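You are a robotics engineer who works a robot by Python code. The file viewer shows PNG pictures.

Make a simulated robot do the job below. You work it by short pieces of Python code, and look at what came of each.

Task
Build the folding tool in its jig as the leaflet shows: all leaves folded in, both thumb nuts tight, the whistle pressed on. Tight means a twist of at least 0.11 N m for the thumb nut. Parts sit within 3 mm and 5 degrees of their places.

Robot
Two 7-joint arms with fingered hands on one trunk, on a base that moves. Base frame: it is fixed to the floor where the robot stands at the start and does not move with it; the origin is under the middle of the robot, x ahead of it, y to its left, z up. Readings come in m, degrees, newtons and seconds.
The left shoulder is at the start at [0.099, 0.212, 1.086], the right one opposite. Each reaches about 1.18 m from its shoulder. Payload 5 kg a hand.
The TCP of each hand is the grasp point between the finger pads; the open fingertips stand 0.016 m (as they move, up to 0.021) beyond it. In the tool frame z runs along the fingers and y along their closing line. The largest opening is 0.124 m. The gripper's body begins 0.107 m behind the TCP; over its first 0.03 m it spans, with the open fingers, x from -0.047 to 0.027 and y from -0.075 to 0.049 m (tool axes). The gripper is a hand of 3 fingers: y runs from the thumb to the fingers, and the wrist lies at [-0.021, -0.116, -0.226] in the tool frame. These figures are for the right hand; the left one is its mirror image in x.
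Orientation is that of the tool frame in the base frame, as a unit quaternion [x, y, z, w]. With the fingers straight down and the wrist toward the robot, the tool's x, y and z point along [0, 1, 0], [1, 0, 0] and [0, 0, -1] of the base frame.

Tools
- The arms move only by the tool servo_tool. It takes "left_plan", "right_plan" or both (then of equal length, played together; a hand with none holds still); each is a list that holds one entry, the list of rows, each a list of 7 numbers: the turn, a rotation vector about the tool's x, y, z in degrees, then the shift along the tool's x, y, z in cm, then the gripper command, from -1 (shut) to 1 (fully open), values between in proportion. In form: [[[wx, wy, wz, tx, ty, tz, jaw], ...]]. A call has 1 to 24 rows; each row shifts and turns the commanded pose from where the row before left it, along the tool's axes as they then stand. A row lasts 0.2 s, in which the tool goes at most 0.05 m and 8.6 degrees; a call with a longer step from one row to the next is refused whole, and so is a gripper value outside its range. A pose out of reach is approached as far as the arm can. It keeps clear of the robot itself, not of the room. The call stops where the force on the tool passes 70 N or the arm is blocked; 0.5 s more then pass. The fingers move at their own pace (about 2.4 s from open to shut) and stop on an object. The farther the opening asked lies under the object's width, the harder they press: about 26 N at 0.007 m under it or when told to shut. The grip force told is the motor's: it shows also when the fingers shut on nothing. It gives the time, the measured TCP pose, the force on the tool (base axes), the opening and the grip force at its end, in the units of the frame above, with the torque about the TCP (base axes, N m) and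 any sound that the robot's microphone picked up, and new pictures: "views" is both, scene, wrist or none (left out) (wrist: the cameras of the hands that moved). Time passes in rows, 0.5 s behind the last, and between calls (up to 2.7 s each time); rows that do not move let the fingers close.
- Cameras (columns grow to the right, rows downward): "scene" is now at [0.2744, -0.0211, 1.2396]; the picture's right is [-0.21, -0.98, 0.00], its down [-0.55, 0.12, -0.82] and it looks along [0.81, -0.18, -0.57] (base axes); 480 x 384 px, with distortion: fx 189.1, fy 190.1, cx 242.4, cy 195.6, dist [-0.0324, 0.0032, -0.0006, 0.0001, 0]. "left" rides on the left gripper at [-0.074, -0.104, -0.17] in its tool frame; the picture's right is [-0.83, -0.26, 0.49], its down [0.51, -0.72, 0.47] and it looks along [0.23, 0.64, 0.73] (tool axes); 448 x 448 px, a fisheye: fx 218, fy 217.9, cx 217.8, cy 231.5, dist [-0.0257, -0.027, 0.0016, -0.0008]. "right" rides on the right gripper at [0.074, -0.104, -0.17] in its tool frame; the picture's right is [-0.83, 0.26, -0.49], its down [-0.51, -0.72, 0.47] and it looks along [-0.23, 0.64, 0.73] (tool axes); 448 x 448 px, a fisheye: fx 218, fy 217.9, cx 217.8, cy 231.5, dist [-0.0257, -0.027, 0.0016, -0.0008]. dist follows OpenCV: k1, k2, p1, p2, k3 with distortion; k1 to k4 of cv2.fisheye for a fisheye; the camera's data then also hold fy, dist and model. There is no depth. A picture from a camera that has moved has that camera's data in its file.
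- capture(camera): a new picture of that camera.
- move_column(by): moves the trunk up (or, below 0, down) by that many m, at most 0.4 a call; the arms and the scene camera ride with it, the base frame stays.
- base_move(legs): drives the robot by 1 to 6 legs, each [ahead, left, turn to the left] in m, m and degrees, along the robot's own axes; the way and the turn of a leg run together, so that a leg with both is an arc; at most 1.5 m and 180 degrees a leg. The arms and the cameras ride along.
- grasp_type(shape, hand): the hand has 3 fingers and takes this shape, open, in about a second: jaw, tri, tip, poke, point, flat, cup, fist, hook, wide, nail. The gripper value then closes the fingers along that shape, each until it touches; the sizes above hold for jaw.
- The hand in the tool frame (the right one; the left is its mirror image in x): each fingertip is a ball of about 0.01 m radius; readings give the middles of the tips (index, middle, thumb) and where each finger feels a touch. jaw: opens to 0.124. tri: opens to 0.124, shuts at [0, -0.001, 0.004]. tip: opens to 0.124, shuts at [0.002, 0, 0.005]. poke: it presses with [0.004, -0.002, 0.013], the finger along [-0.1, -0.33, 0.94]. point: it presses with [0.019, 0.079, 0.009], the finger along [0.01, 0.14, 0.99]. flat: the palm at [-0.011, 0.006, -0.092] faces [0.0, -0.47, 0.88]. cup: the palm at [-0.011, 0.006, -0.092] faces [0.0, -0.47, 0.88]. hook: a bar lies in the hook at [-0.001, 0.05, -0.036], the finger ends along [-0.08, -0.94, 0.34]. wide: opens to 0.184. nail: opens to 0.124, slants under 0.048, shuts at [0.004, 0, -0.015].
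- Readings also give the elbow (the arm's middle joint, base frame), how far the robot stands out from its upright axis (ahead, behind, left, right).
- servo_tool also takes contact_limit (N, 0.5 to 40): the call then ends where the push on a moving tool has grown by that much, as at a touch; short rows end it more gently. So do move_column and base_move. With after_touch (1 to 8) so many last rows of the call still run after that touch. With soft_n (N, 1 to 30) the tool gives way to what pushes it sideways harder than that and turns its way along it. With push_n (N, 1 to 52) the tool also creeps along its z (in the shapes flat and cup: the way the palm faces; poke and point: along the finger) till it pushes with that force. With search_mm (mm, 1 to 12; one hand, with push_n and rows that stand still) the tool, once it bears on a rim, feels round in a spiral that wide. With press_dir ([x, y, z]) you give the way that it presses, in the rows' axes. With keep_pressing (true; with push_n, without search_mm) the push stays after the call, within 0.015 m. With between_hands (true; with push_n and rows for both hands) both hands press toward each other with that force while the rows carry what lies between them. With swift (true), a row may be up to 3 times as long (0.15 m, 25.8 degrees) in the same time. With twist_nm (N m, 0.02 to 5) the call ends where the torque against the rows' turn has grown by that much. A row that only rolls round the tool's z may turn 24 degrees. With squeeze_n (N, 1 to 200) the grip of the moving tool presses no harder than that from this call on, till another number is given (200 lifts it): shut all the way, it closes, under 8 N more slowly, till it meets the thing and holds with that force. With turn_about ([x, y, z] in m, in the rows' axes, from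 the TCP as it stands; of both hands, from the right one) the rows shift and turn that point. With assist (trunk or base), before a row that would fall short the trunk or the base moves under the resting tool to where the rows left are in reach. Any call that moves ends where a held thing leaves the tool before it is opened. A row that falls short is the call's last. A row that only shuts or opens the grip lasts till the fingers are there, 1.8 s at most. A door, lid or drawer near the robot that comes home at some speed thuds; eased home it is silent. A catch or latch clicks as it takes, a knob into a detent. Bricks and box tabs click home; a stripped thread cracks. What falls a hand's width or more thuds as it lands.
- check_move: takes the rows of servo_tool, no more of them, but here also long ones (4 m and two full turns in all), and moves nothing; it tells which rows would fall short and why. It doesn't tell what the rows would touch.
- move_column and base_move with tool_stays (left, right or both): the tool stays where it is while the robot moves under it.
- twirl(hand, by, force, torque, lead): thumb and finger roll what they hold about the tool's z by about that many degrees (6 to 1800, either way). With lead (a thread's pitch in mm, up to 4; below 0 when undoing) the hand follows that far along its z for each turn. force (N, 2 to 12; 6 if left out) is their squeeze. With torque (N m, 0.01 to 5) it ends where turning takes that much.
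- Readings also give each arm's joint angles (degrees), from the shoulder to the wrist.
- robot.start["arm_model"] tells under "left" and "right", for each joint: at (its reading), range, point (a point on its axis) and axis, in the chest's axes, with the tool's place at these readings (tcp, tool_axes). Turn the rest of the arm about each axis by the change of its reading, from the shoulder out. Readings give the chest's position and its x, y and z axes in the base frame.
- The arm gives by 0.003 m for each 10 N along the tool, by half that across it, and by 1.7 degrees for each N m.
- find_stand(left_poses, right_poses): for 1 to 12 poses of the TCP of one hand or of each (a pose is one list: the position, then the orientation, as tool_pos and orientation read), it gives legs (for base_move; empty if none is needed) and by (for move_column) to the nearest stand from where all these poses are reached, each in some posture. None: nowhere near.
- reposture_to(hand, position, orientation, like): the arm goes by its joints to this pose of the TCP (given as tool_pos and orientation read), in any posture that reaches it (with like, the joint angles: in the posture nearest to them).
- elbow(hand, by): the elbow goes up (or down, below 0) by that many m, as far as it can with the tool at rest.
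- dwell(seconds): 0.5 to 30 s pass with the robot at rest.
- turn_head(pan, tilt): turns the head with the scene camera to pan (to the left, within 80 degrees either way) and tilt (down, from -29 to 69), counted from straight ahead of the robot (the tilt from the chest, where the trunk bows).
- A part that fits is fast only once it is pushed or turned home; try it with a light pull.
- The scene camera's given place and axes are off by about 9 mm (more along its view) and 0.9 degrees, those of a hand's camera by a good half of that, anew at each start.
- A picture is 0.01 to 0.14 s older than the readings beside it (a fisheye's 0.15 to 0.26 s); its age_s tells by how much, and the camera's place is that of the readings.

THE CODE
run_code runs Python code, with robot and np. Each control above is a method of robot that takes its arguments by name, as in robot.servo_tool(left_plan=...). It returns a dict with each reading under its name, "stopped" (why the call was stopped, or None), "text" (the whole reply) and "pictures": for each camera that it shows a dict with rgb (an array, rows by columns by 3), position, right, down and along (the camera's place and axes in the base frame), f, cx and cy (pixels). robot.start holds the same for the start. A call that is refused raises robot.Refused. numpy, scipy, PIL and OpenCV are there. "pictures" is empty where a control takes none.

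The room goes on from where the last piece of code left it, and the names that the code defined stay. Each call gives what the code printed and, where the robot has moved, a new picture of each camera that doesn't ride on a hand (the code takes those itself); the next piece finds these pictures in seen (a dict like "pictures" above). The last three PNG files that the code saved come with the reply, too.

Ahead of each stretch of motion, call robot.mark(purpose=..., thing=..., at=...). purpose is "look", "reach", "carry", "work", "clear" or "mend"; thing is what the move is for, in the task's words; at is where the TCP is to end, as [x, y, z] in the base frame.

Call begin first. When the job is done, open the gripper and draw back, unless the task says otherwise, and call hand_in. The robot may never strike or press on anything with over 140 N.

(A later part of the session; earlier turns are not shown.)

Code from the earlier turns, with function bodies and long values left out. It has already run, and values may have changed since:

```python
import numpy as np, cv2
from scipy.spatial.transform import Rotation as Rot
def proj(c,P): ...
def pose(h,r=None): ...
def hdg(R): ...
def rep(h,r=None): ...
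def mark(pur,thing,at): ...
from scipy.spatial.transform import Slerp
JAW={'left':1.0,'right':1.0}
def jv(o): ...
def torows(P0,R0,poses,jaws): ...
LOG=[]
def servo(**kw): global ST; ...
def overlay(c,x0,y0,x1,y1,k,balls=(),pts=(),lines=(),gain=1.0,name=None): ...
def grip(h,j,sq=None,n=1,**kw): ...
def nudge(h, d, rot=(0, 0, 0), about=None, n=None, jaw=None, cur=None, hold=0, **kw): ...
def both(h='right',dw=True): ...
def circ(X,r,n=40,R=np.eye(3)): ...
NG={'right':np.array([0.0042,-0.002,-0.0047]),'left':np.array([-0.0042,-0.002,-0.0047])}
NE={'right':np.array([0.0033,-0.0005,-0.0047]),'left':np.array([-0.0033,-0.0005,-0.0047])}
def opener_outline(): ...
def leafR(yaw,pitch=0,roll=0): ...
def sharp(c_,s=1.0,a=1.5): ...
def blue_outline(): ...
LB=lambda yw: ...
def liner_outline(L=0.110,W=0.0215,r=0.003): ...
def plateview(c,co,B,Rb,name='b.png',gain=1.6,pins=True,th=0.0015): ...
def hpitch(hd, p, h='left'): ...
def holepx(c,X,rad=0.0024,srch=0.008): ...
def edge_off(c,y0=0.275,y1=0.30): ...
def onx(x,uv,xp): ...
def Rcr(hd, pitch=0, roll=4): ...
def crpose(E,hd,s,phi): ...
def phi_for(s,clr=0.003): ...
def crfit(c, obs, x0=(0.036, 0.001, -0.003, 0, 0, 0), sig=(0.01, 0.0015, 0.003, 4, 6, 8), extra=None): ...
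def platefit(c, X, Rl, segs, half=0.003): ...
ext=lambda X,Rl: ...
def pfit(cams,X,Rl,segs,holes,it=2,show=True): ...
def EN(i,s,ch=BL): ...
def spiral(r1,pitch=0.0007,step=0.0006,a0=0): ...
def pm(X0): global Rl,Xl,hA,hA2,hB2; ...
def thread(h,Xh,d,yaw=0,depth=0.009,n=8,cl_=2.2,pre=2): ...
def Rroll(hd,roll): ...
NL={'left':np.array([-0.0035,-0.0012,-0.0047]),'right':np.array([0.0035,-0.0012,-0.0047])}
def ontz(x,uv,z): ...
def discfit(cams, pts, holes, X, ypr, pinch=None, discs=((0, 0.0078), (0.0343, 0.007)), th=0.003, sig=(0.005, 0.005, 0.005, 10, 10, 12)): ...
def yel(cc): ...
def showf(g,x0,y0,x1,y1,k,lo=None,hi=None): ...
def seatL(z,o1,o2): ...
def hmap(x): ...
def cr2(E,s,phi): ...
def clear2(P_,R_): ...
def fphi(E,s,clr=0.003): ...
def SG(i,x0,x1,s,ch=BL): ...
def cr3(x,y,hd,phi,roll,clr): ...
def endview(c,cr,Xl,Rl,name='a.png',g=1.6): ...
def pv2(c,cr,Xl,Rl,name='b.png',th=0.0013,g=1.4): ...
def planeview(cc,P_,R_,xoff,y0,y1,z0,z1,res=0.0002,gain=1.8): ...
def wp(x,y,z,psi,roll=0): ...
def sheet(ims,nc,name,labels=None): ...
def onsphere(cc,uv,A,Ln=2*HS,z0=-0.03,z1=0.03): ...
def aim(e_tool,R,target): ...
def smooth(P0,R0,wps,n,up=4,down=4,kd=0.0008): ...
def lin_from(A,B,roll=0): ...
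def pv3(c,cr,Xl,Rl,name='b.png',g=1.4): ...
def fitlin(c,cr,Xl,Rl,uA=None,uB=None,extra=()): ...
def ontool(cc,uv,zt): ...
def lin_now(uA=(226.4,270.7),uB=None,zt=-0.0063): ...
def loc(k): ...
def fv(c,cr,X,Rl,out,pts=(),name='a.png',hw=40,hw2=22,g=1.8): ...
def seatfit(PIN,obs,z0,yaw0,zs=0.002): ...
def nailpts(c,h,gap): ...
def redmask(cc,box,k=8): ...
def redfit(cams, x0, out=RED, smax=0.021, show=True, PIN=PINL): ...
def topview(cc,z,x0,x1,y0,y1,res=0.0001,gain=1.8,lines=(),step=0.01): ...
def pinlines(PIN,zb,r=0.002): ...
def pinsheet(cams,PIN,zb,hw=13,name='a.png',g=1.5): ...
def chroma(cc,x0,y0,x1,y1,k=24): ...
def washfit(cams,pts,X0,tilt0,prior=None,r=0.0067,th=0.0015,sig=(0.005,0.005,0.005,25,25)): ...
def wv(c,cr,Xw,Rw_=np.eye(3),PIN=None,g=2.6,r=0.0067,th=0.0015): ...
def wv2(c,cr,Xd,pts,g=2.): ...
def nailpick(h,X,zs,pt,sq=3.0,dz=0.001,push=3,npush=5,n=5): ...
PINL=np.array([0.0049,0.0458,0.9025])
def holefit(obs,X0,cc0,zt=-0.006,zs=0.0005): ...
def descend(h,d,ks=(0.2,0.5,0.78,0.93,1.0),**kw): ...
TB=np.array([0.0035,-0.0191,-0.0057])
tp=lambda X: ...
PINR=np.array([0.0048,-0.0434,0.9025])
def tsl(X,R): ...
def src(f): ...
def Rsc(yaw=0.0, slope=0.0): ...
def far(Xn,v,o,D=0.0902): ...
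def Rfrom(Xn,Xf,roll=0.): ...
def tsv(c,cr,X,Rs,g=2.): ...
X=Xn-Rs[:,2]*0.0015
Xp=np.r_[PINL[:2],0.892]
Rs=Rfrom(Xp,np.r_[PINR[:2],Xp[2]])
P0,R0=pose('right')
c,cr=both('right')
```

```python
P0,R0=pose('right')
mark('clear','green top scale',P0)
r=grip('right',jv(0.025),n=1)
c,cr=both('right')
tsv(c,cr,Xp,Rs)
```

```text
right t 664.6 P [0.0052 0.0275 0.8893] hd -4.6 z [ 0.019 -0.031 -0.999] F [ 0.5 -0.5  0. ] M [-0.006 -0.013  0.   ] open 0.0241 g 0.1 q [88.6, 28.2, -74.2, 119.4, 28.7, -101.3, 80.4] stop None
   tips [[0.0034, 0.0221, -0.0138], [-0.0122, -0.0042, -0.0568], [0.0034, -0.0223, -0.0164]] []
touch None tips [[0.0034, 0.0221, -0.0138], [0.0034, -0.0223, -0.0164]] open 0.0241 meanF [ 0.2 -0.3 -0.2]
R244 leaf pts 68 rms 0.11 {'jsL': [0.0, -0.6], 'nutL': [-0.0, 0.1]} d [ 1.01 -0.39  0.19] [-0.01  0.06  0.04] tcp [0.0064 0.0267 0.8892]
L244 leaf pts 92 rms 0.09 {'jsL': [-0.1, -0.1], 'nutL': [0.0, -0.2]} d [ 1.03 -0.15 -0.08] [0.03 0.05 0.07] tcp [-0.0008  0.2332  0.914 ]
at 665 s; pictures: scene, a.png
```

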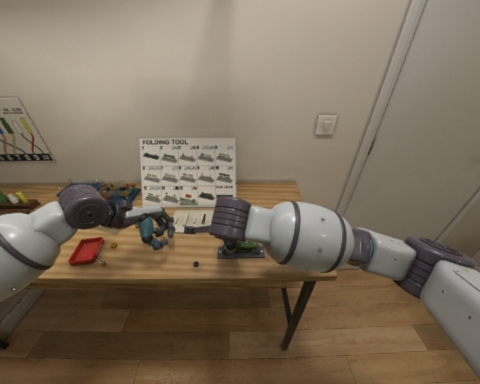

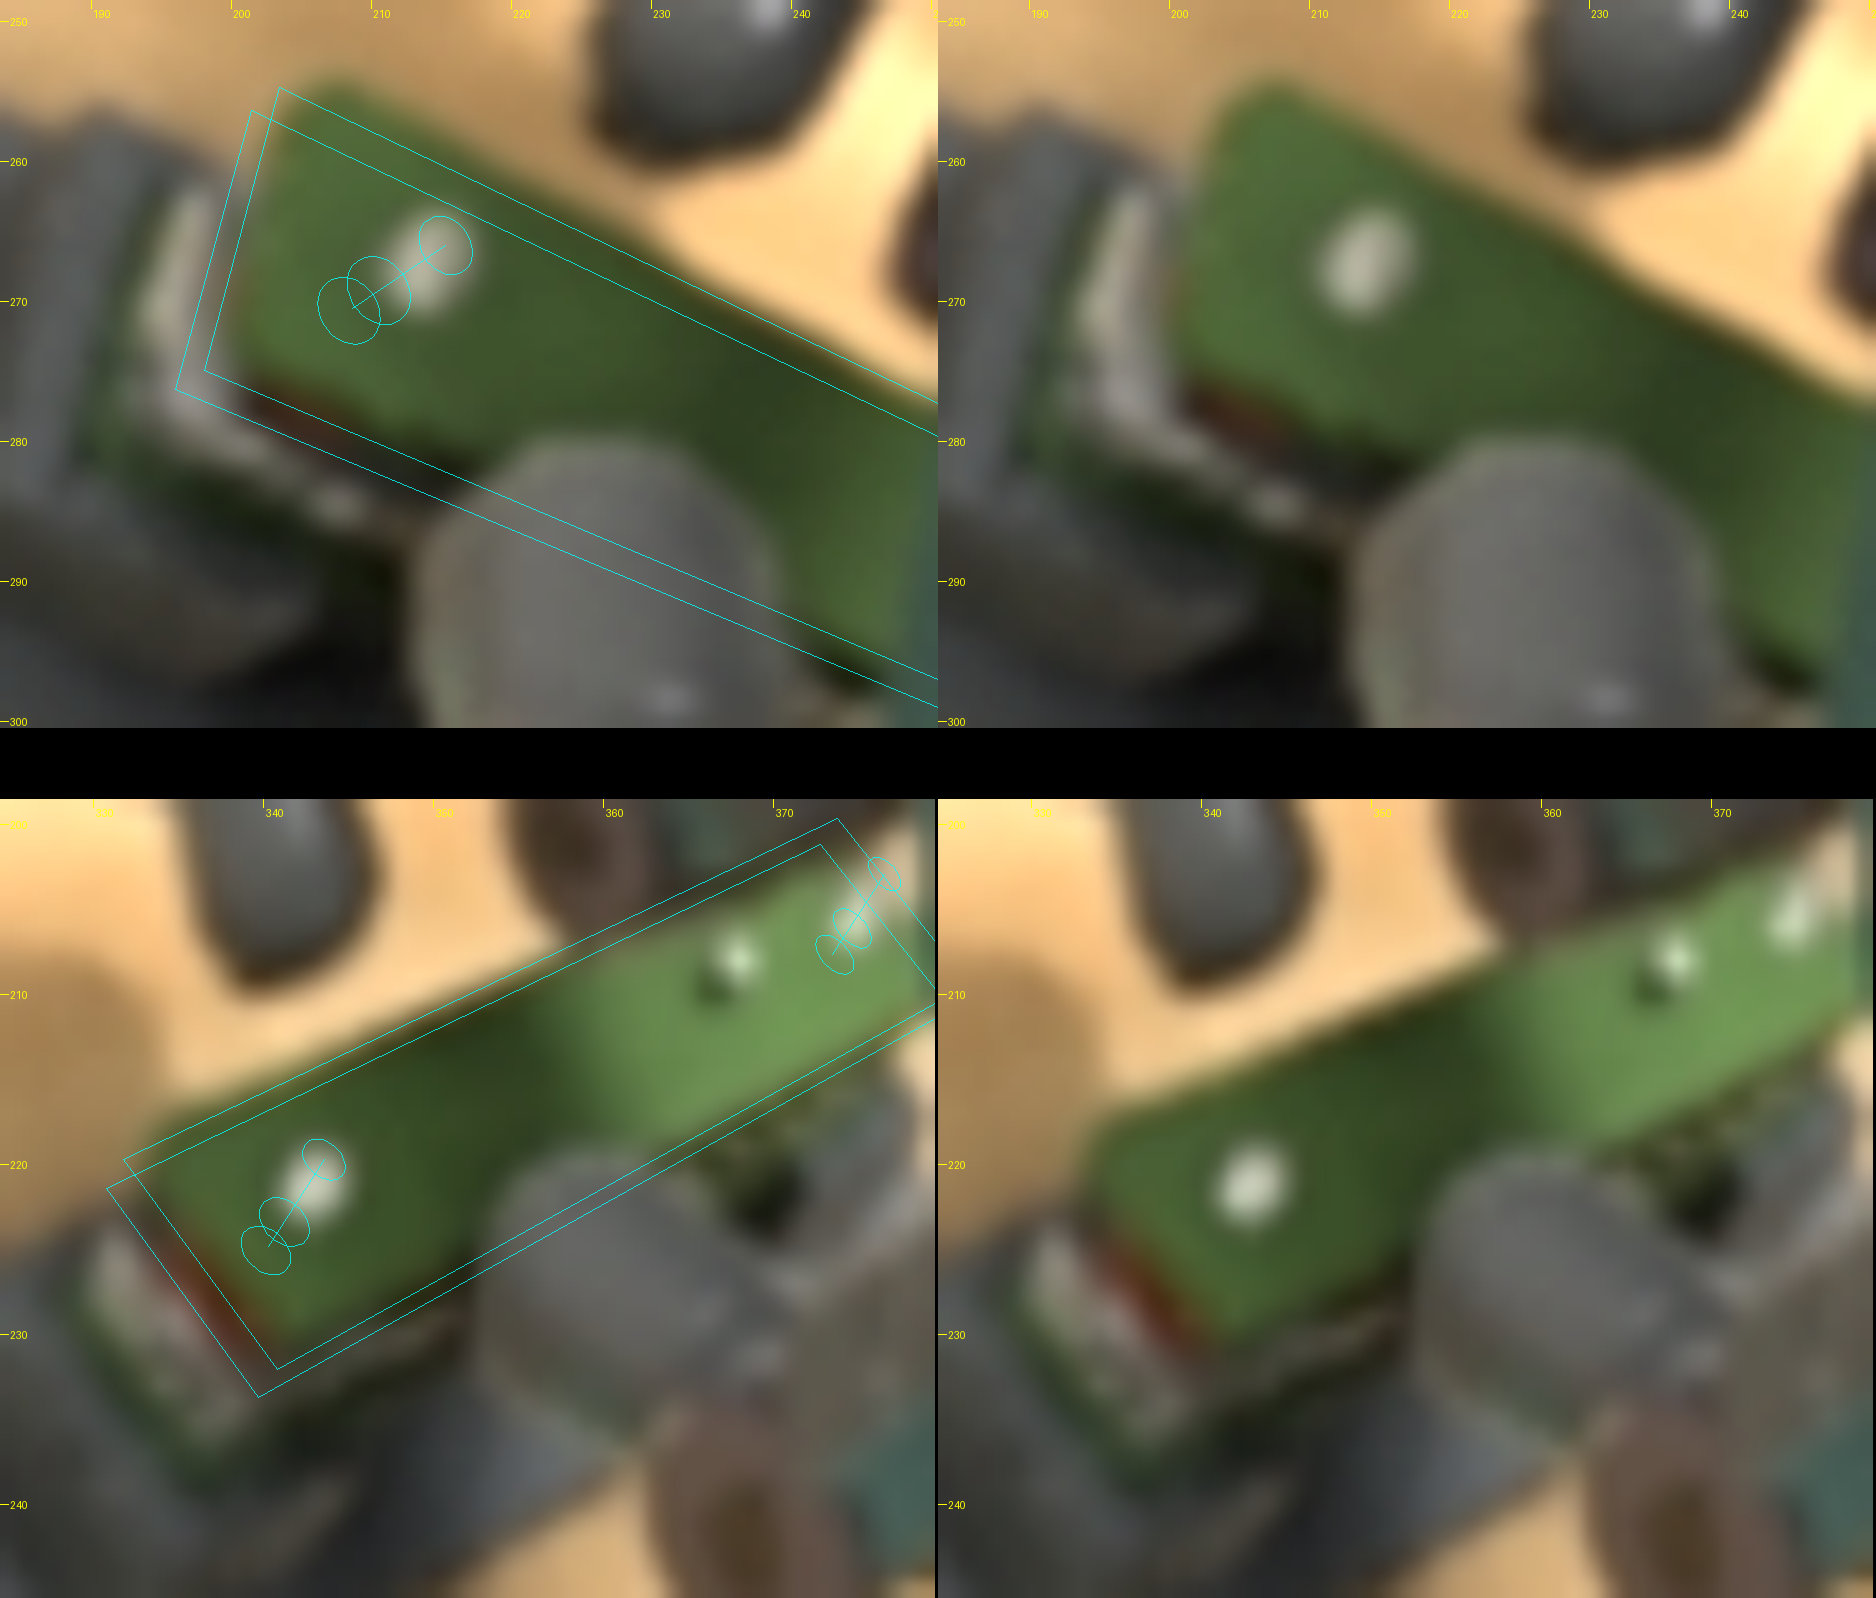

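```python
P0,R0=pose('right')
R1=Rroll(-4.6,2.0)
mark('work','green top scale',P0+[0,0,0.001])
ps=[(P0+[-0.0005,0,0.004],R0),(P0+[-0.001,0,0.007],R1),(P0+[-0.001,0,0.007],R1)]
j0=JAW['right'];JAW['right']=jv(0.006)
r=servo(right_plan=[torows(P0,R0,ps,[j0,j0,JAW['right']])]);rep('right')
r=grip('right',JAW['right'],n=7,push_n=5)
print(r['text'][:600])
c,cr=both('right')
tsv(c,cr,Xp,Rs)
```

```text
right t 667.3 P [0.0053 0.0267 0.8965] hd -4.6 z [ 0.03  -0.007 -1.   ] F [ 0.2  0.6 -0.1] M [-0.021 -0.03   0.   ] open 0.0075 g 0.0 q [88.3, 28.8, -73.3, 120.4, 28.8, -100.7, 80.8] stop None
right t 668.9 P [0.0051 0.0271 0.8866] hd -4.6 z [ 0.03  -0.007 -1.   ] F [ 0.9 -1.5  6.5] M [ 0.046 -0.036 -0.06 ] open 0.0078 g 0.2 q [87.5, 28.9, -73.6, 119.9, 27.8, -99.9, 80.9] stop None
   tips [[0.006, 0.0135, -0.015], [-0.0135, -0.0047, -0.0571], [0.0038, -0.0139, -0.0169]] []
t: 668.9
left_tool_pos: [0.7132, 0.2382, 0.9144]
left_orientation: [0.827, 0.513, -0.222, 0.062]
left_contact_force: [0.8, 0.4, 1.0]
left_mean force: [0.05, 0.03, -0.11]
left_ft_torque: [0.0, -0.03, 0.0]
left_opening: 0.0154
left_gripper_force: 0.0
left_shape: nail
left_fingertips: [[-0.0047, 0.0177, -0.0136], [0.0133, -0.0045, -0.0568], [-0.0031, -0.0189, -0.0158]]
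left_joint angles: [59.5, 62.6, -34.2, 119.3, 68.8, -63.8, 46.3]
left_elbow: [0.4694, 0.7598, 1.0449]
right_tool_pos: [0.6447, 0.0433, 0.8866]
right_orientation: [0.848, 0.529, 0.006, 0.014]
right_contact_force: [0.3, -1.7, 6.5]
ri
touch [[0.0105, 0.0063, -0.0045], None, [-0.0004, -0.0094, -0.0063]] tips [[0.0056, 0.0127, -0.0144], [0.0026, -0.0138, -0.0157]] open 0.0062 meanF [1.  0.3 4.8]
R245 leaf pts 70 rms 0.11 {'jsL': [-0.0, -0.6], 'nutL': [0.0, 0.1]} d [ 1.15 -0.33 -0.23] [0.17 0.11 0.04] tcp [0.0065 0.0268 0.8872]
L245 leaf pts 92 rms 0.09 {'jsL': [-0.2, -0.3], 'nutL': [0.0, -0.1]} d [ 1.05 -0.12 -0.16] [0.03 0.05 0.06] tcp [-0.0011  0.2332  0.9141]
at 670 s; pictures: scene, a.png
```

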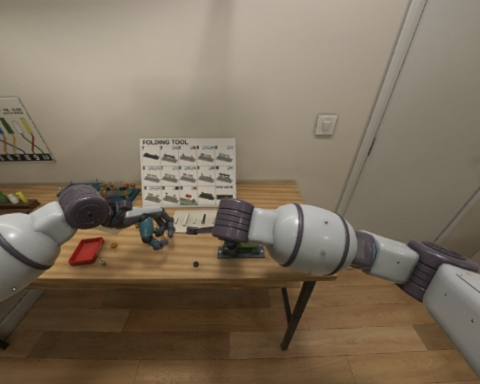

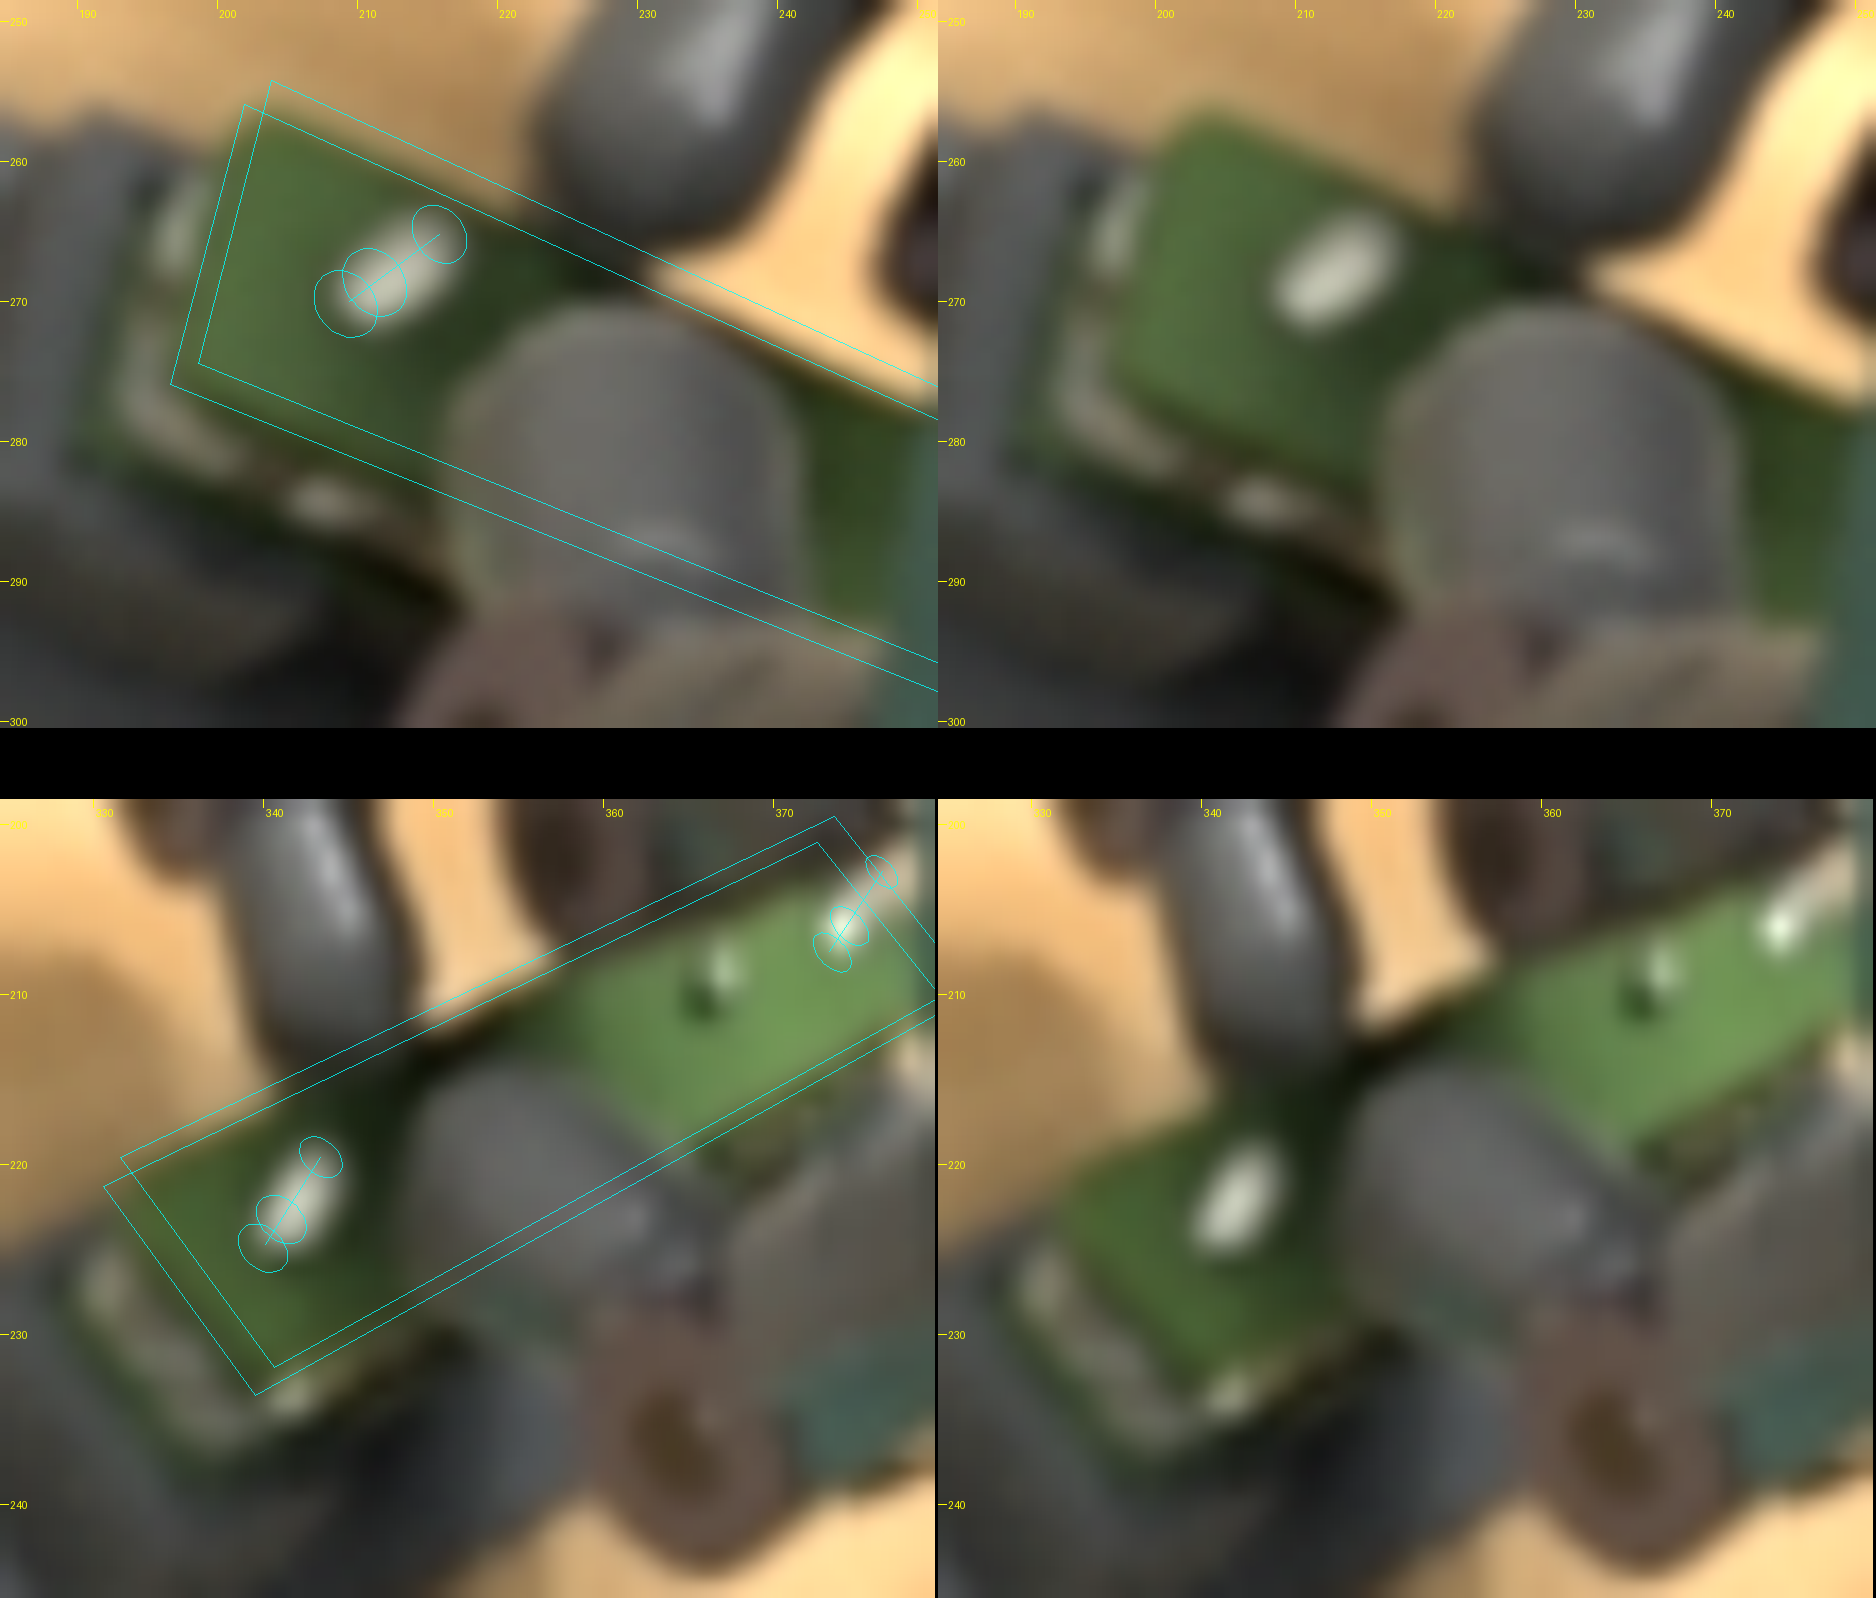

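```python
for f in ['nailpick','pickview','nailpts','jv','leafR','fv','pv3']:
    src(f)
print(NL,NG,NE,TB)
I1=topview(cr,0.864,0.115,0.225,0.11,0.19,res=0.0001,gain=1.6)
I2=topview(cr,0.856,0.16,0.24,-0.02,0.06,res=0.0001,gain=1.4)
sheet([I1,I2],2,'a.png')
```

```text
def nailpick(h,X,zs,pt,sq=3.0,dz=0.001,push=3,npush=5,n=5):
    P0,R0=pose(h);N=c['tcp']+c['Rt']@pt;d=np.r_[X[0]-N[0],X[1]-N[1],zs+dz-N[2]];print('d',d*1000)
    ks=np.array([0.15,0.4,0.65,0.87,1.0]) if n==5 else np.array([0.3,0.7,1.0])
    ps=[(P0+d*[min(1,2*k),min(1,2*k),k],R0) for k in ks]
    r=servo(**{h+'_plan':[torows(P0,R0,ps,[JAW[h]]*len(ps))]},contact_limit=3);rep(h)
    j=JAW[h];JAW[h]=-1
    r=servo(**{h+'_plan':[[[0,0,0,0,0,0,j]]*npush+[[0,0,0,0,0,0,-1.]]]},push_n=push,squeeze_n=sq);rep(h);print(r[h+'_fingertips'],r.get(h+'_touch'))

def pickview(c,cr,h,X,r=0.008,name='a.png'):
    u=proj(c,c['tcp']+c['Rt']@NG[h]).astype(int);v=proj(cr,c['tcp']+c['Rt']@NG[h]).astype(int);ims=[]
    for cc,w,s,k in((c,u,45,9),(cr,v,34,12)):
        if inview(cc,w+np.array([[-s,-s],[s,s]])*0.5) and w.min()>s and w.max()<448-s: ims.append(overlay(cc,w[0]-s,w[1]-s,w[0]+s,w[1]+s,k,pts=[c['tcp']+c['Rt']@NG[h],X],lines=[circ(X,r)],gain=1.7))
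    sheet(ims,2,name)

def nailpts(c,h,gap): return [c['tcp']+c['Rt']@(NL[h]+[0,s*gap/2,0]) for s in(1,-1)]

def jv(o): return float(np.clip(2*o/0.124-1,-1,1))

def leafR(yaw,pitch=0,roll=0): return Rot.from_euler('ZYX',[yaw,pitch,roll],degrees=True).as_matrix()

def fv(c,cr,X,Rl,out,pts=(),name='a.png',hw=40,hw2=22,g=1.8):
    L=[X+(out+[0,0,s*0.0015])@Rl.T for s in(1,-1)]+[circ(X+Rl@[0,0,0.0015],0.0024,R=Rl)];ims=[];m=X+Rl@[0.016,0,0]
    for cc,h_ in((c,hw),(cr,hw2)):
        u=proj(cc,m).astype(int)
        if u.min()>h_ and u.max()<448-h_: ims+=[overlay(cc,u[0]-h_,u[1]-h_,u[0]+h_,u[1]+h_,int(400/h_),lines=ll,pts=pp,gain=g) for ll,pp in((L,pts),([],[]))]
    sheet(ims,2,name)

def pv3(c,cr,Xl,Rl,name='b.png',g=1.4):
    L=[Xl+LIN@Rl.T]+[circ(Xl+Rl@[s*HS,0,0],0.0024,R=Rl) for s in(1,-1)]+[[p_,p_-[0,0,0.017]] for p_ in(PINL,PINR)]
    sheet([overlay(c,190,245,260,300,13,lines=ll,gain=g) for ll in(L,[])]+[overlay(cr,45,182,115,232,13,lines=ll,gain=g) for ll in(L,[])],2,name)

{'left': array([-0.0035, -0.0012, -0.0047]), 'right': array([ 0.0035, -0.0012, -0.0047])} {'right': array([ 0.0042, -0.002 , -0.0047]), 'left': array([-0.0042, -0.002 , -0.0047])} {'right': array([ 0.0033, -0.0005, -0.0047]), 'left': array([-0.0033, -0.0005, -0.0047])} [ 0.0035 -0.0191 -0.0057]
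at 670 s; pictures: a.png
```

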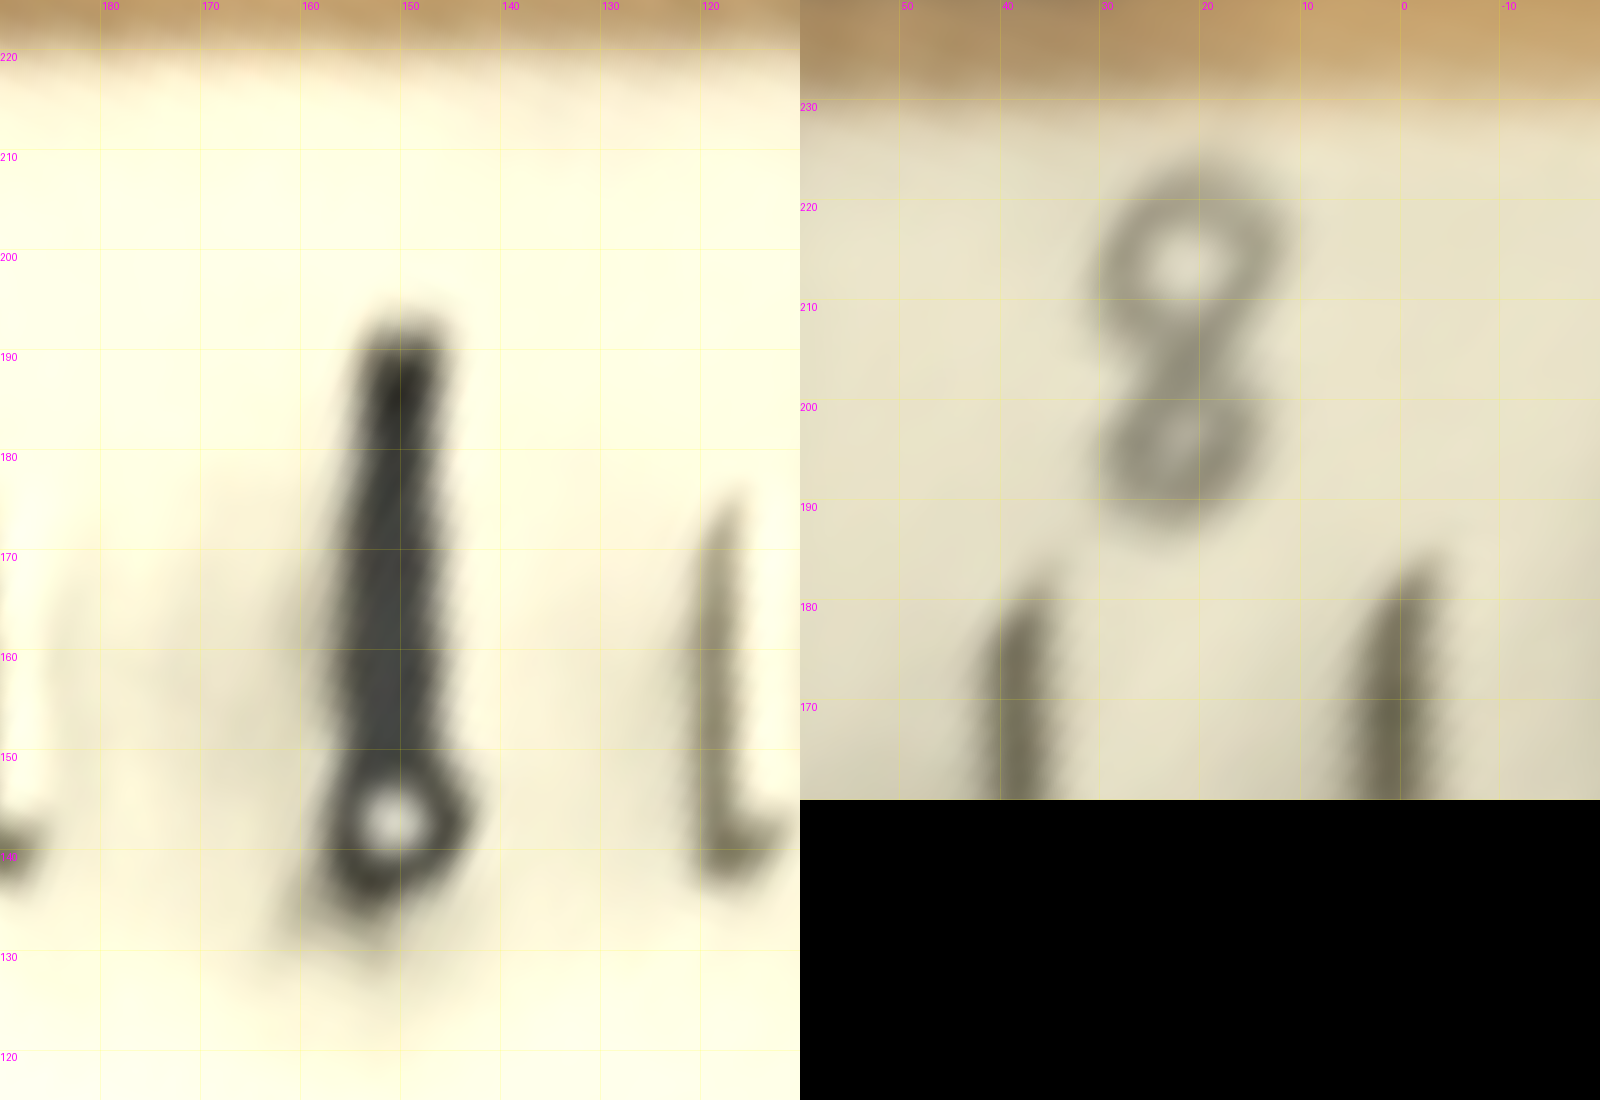

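```python
P0,R0=pose('right')
Rg=Rroll(90,1.5);G=np.array([0.1595,0.1507,0.880]);P1=G-Rg@NG['right'];print(P1)
sl=Slerp([0,1],Rot.from_matrix([R0,Rg]))
wps=[(P0+[0.002,0.0,0.022],sl(0.03).as_matrix()),(np.array([0.085,0.09,0.925]),sl(0.55).as_matrix()),(P1+[-0.004,-0.004,0.016],sl(0.97).as_matrix()),(P1,Rg)]
ps=smooth(P0,R0,wps,18,up=3,down=4)
JC=jv(0.012)
rows=torows(P0,R0,ps,[JAW['right']]*3+[JC]*15)
print(np.round(np.array(rows),1)[:,:6].tolist())
print(robot.check_move(right_plan=[rows])['text'])
# earlier picks from ribs
for i,(kw,r) in enumerate(LOG):
    for h in('left','right'):
        if h+'_plan' in kw and 'squeeze_n' in kw:
            Pp,Rr=pose(h,r)
            if Pp[0]>0.12 and Pp[2]>0.855: print(i,h,r['t'],Pp.round(4),round(hdg(Rr)),Rr[:,2].round(2),kw.get('squeeze_n'),kw.get('push_n'),r[h+'_opening'],r[h+'_gripper_force'],r.get(h+'_touch'))
```

```text
[0.1637 0.1528 0.8754]
[[-0.0, 0.0, -0.6, 0.0, 0.0, -0.5], [-0.0, 0.0, -1.1, 0.0, 0.1, -1.1], [-0.0, 0.2, -5.9, 0.1, 0.5, -1.0], [-0.0, 0.3, -9.3, 0.7, 1.2, -0.5], [-0.0, 0.2, -7.7, 0.7, 1.4, -0.3], [-0.0, 0.2, -6.9, 0.6, 1.5, -0.1], [-0.0, 0.2, -6.6, 0.4, 1.6, -0.1], [-0.0, 0.2, -6.6, 0.2, 1.7, -0.0], [-0.0, 0.2, -7.1, -0.0, 1.7, 0.0], [-0.0, 0.2, -7.1, -0.3, 1.6, 0.1], [-0.0, 0.2, -6.6, -0.5, 1.6, 0.3], [-0.0, 0.2, -6.4, -0.7, 1.5, 0.5], [-0.0, 0.2, -6.4, -0.8, 1.4, 0.7], [-0.0, 0.2, -6.3, -0.9, 1.2, 0.8], [-0.0, 0.2, -5.1, -0.7, 0.8, 0.8], [-0.0, 0.1, -3.1, -0.4, 0.4, 0.8], [-0.0, 0.0, -1.1, -0.2, 0.1, 0.8], [-0.0, 0.0, -0.6, -0.1, 0.1, 0.4]]
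every row is in reach
right fingertips at the last pose, as now bent (base frame): [[0.838, 0.115, 0.889], [0.849, 0.091, 0.931], [0.831, 0.089, 0.89]]
8 right 30.2 [0.1535 0.0748 0.8723] 91 [-0.01  0.   -1.  ] 12 None 0.0177 12.1 [[0.009, 0.0109, 0.0052], [-0.0153, 0.0096, 0.0049], [-0.0001, -0.0123, 0.005]]
37 right 98.1 [ 0.1415 -0.2614  0.8565] 90 [ 0.  0. -1.] 4 None 0.0024 4.3 [[0.0037, 0.004, -0.0067], None, [0.0045, -0.0093, -0.0067]]
46 right 117.8 [ 0.1978 -0.2605  0.8574] 90 [-0.  0. -1.] 4 None 0.0025 4.1 [[0.004, 0.0029, -0.0075], None, [0.0045, -0.0095, -0.0075]]
53 right 135.0 [0.1708 0.1891 0.8577] 90 [-0. -0. -1.] 5 None 0.0036 4.6 [[-0.0001, 0.0039, -0.006], None, [-0.0012, -0.0062, -0.0069]]
93 left 214.8 [0.1628 0.2219 0.8573] -90 [ 0. -0. -1.] 6 None 0.011 5.3 [[-0.0028, 0.008, -0.0072], None, [-0.006, -0.0127, -0.0074]]
95 left 217.6 [0.1457 0.1998 0.9061] -81 [ 0.  0. -1.] 8 None 0.0 1.4 None
152 left 337.9 [ 0.1666 -0.0011  0.858 ] -90 [ 0.   -0.05 -1.  ] 7.5 None 0.0016 7.3 [[-0.0022, 0.0021, -0.0075], None, [-0.002, -0.0047, -0.0078]]
172 left 380.6 [ 0.1989 -0.0374  0.8705] -90 [ 0.  0. -1.] 1.5 None 0.0181 1.4 [[-0.0102, 0.0113, 0.0086], [0.0166, 0.0082, 0.0068], [-0.0007, -0.0148, 0.0093]]
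176 left 387.4 [ 0.1585 -0.0363  0.8727] -90 [ 0.  0. -1.] 1.5 None 0.0164 1.5 [[-0.0081, 0.0101, 0.0038], None, [-0.0036, -0.0177, 0.0105]]
179 left 394.3 [ 0.1242 -0.031   0.8986] -90 [ 0. -0. -1.] 4 None 0.0378 0.0 None
181 left 401.9 [ 0.1221 -0.0339  0.8567] -90 [ 0. -0. -1.] 4 None 0.0118 3.8 [[0.0013, 0.0079, -0.0061], None, [0.0022, -0.0128, -0.006]]
185 left 420.7 [ 0.1758 -0.0408  0.8693] 0 [-0.01 -0.   -1.  ] 7 None 0.1029 6.8 [[-0.0071, 0.0539, 0.0126], [0.0156, 0.0587, 0.0045], [-0.0003, -0.0543, 0.0076]]
221 right 514.8 [ 0.166  -0.1461  0.859 ] 90 [ 0.    0.16 -0.99] 3 None 0.0032 2.9 [[0.0006, 0.0037, -0.0065], None, [0.0, -0.0059, -0.0062]]
284 right 647.5 [ 0.1377 -0.1138  0.8563] 89 [ 0.    0.02 -1.  ] 4.0 None 0.0149 3.9 [[0.0021, 0.0102, -0.0081], None, [-0.0003, -0.0119, -0.0085]]
at 673 s; pictures: scene
```

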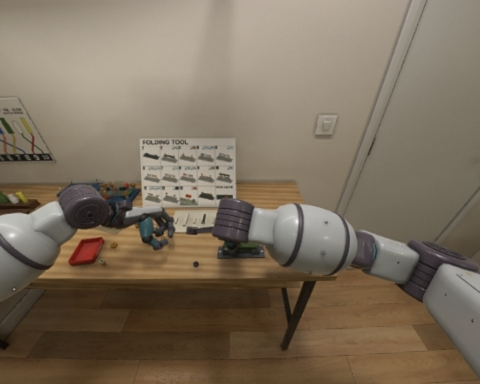

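```python
ps=smooth(P0,R0,wps,20,up=3,down=4)
rows=torows(P0,R0,ps,[JAW['right']]*3+[JC]*17);JAW['right']=JC
print(np.abs(np.array(rows)[:,2]).max())
mark('reach','black clip',P1)
r=servo(right_plan=[rows]);rep('right');print(((pose('right')[0]-P1)*1000).round(1))
c,cr=both('right')
CLO=np.array([[0.007*np.cos(a),0.007*np.sin(a),0] for a in np.radians(np.arange(40,321,20))]+[[0.047,-0.004,0],[0.047,0.004,0],[0.007*np.cos(np.radians(40)),0.007*np.sin(np.radians(40)),0]])
def clv(c,cr,X,Rl,pts=(),g=1.6,hw=40,hw2=24,PIN=None,out=None,th=0.0015,m=0.016):
    out=CLO if out is None else out
    L=[X+(out+[0,0,s*th/2])@Rl.T for s in(1,-1)]+[circ(X+Rl@[0,0,th/2],0.0026,R=Rl)];ims=[];m=X+Rl@[m,0,0]
    if PIN is not None: L+=[[PIN,PIN-[0,0,0.009]],circ(PIN,0.002)]
    for cc,h_ in((c,hw),(cr,hw2)):
        u=proj(cc,m).astype(int)
        if u.min()>h_ and u.max()<448-h_: ims+=[overlay(cc,u[0]-h_,u[1]-h_,u[0]+h_,u[1]+h_,int(450/h_),lines=ll,pts=pp,gain=g) for ll,pp in((L,pts),([],[]))]
    sheet(ims,2,'a.png')
Xc=np.array([0.1425,0.1507,0.8636]);Rc_=leafR(0)
clv(c,cr,Xc,Rc_,pts=nailpts(c,'right',0.019))
```

```text
8.844392645576159
Traceback (most recent call last):
  File "code405", line 5, in <module>
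    r=servo(right_plan=[rows]);rep('right');print(((pose('right')[0]-P1)*1000).round(1))
  File "code10", line 33, in servo
    r=robot.servo_tool(**kw);ST=r;LOG.append((kw,{k:v for k,v in r.items() if k!='pictures'}));return r
Refused: row 4 steps farther than a row can; nothing moved
at 673 s; pictures: scene
```

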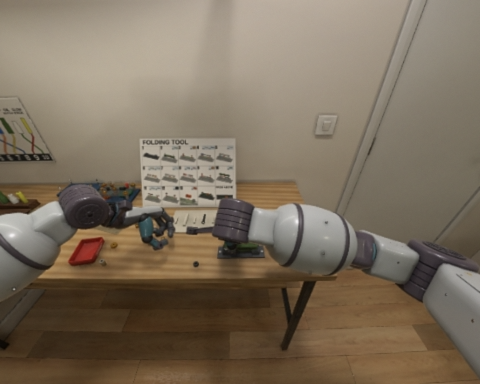

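```python
J0=jv(0.006)
ps=smooth(P0,R0,wps,20,up=3,down=4,kd=0.0016)
rows=torows(P0,R0,ps,[J0]*3+[JC]*17);JAW['right']=JC
print(np.linalg.norm(np.array(rows)[:,:3],axis=1).max(),np.linalg.norm(np.array(rows)[:,3:6],axis=1).max())
mark('reach','black clip',P1)
r=servo(right_plan=[rows]);rep('right');print(((pose('right')[0]-P1)*1000).round(1))
c,cr=both('right')
CLO=np.array([[0.007*np.cos(a),0.007*np.sin(a),0] for a in np.radians(np.arange(40,321,20))]+[[0.047,-0.004,0],[0.047,0.004,0],[0.007*np.cos(np.radians(40)),0.007*np.sin(np.radians(40)),0]])
def clv(c,cr,X,Rl,pts=(),g=1.6,hw=40,hw2=24,PIN=None,out=None,th=0.0015,m=0.016):
    out=CLO if out is None else out
    L=[X+(out+[0,0,s*th/2])@Rl.T for s in(1,-1)]+[circ(X+Rl@[0,0,th/2],0.0026,R=Rl)];ims=[];m=X+Rl@[m,0,0]
    if PIN is not None: L+=[[PIN,PIN-[0,0,0.009]],circ(PIN,0.002)]
    for cc,h_ in((c,hw),(cr,hw2)):
        u=proj(cc,m).astype(int)
        if u.min()>h_ and u.max()<448-h_: ims+=[overlay(cc,u[0]-h_,u[1]-h_,u[0]+h_,u[1]+h_,int(450/h_),lines=ll,pts=pp,gain=g) for ll,pp in((L,pts),([],[]))]
    sheet(ims,2,'a.png')
Xc=np.array([0.1425,0.1507,0.8636]);Rc_=leafR(0)
clv(c,cr,Xc,Rc_,pts=nailpts(c,'right',0.019))
```

```text
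7.883167322085243 1.5160358955874618
right t 676.8 P [0.164  0.1531 0.8726] hd 89.7 z [-0.003  0.026 -1.   ] F [-0.9  0.1 -0.4] M [-0.02   0.024  0.   ] open 0.0095 g 0.1 q [96.6, 12.5, -69.9, 66.7, 91.2, -66.5, -44.9] stop None
[ 0.3  0.2 -2.8]
touch None tips [[0.0048, 0.0158, -0.0137], [0.0023, -0.0174, -0.0157]] open 0.0095 meanF [-0.1 -0.2 -0.1]
R246 leaf pts 28 rms 0.15 {'jsL': [0.1, -0.2], 'nutL': [-0.5, 0.1]} d [-0.98  0.07  0.22] [ 0.03  0.09 -0.04] tcp [0.1642 0.1525 0.874 ]
L246 leaf pts 77 rms 0.09 {'jsL': [-0.2, -0.1], 'nutL': [0.1, -0.0]} d [ 1.08 -0.13  0.07] [0.02 0.02 0.08] tcp [-0.0007  0.2333  0.9139]
at 677 s; pictures: scene, a.png
```

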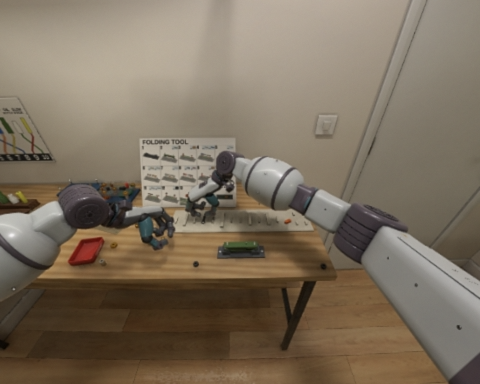

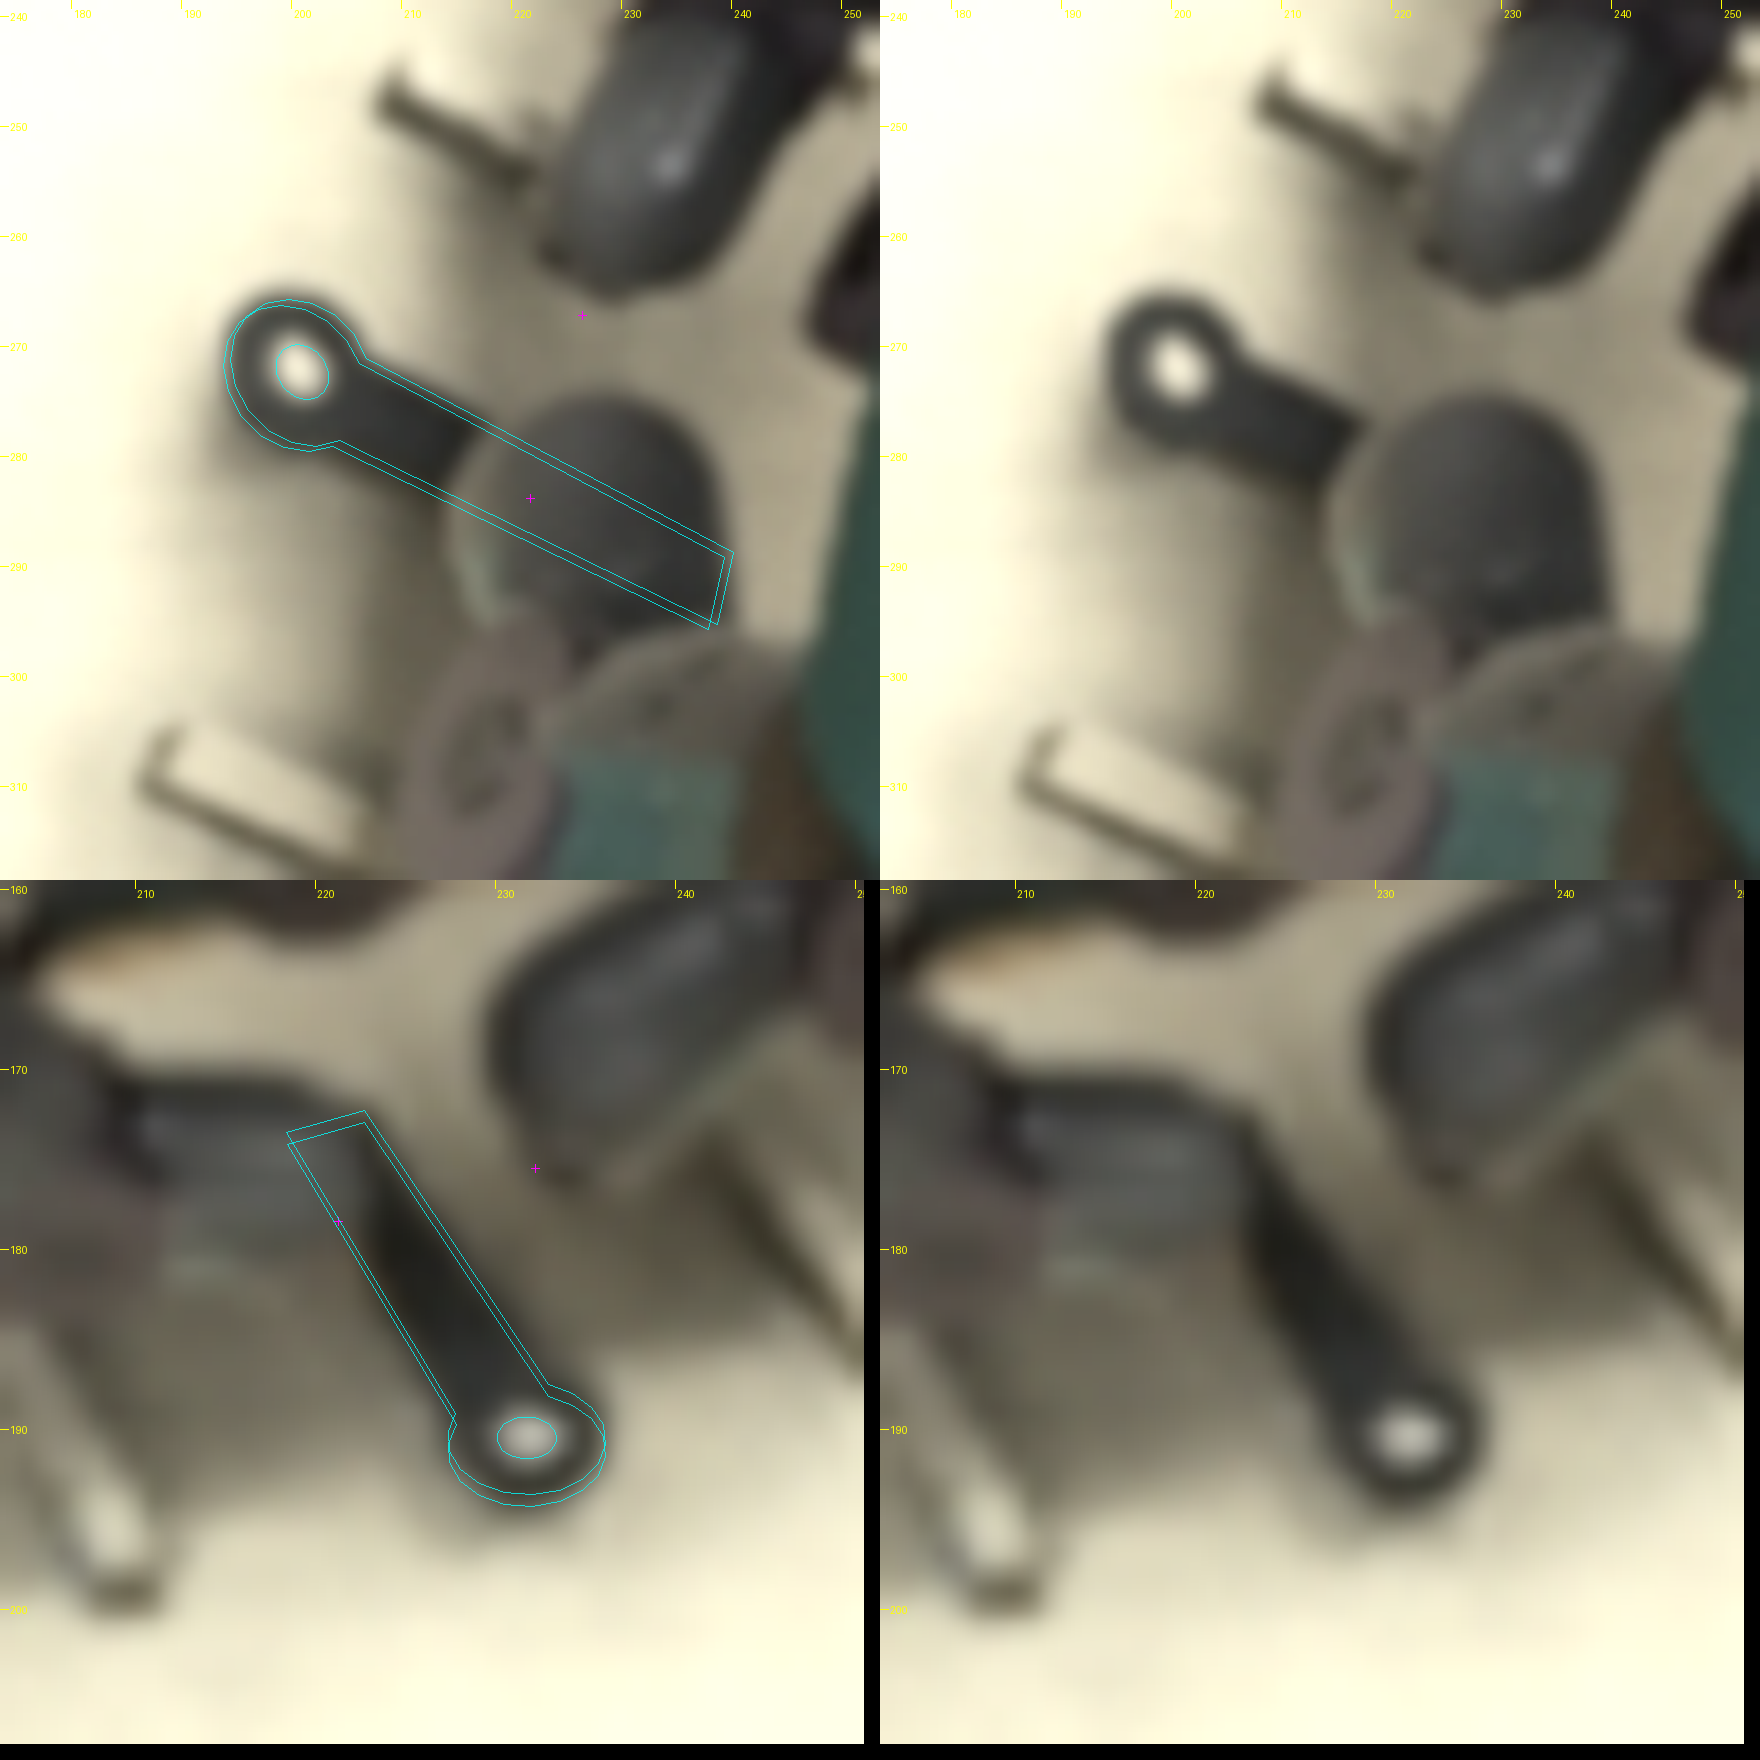

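```python
N=c['tcp']+c['Rt']@NG['right'];d=np.array([0.1595,0.1508,0.8626])-N;print(d*1000)
mark('reach','black clip',pose('right')[0]+d)
r=descend('right',d,contact_limit=2.0)
c,cr=both('right')
clv(c,cr,Xc,Rc_,pts=nailpts(c,'right',0.0165),g=2.0)
print(((Xc-c['tcp'])@c['Rt']).round(4))
```

```text
[ -0.5354   0.4392 -16.0558]
right t 678.7 P [0.1638 0.1522 0.8577] hd 89.8 z [-0.002  0.022 -1.   ] F [-0.9 -0.9 -0.4] M [0.006 0.013 0.04 ] open 0.0095 g 0.1 q [96.4, 12.6, -70.9, 66.3, 91.6, -65.3, -45.6] stop None
touch None tips [[0.0048, 0.0158, -0.0137], [0.0023, -0.0174, -0.0157]] open 0.0095 meanF [ 0.2 -0.  -0.1]
R247 leaf pts 23 rms 0.15 {'jsL': [0.1, -0.2], 'nutL': [-0.5, 0.1]} d [-0.67  0.7   0.97] [ 0.03  0.01 -0.05] tcp [0.1644 0.1521 0.8585]
L247 leaf pts 79 rms 0.1 {'jsL': [-0.2, -0.1], 'nutL': [0.1, -0.1]} d [ 1.16 -0.15 -0.17] [0.03 0.04 0.07] tcp [-0.0006  0.2332  0.9139]
[ 0.0219 -0.0014 -0.0051]
at 679 s; pictures: scene, a.png
```

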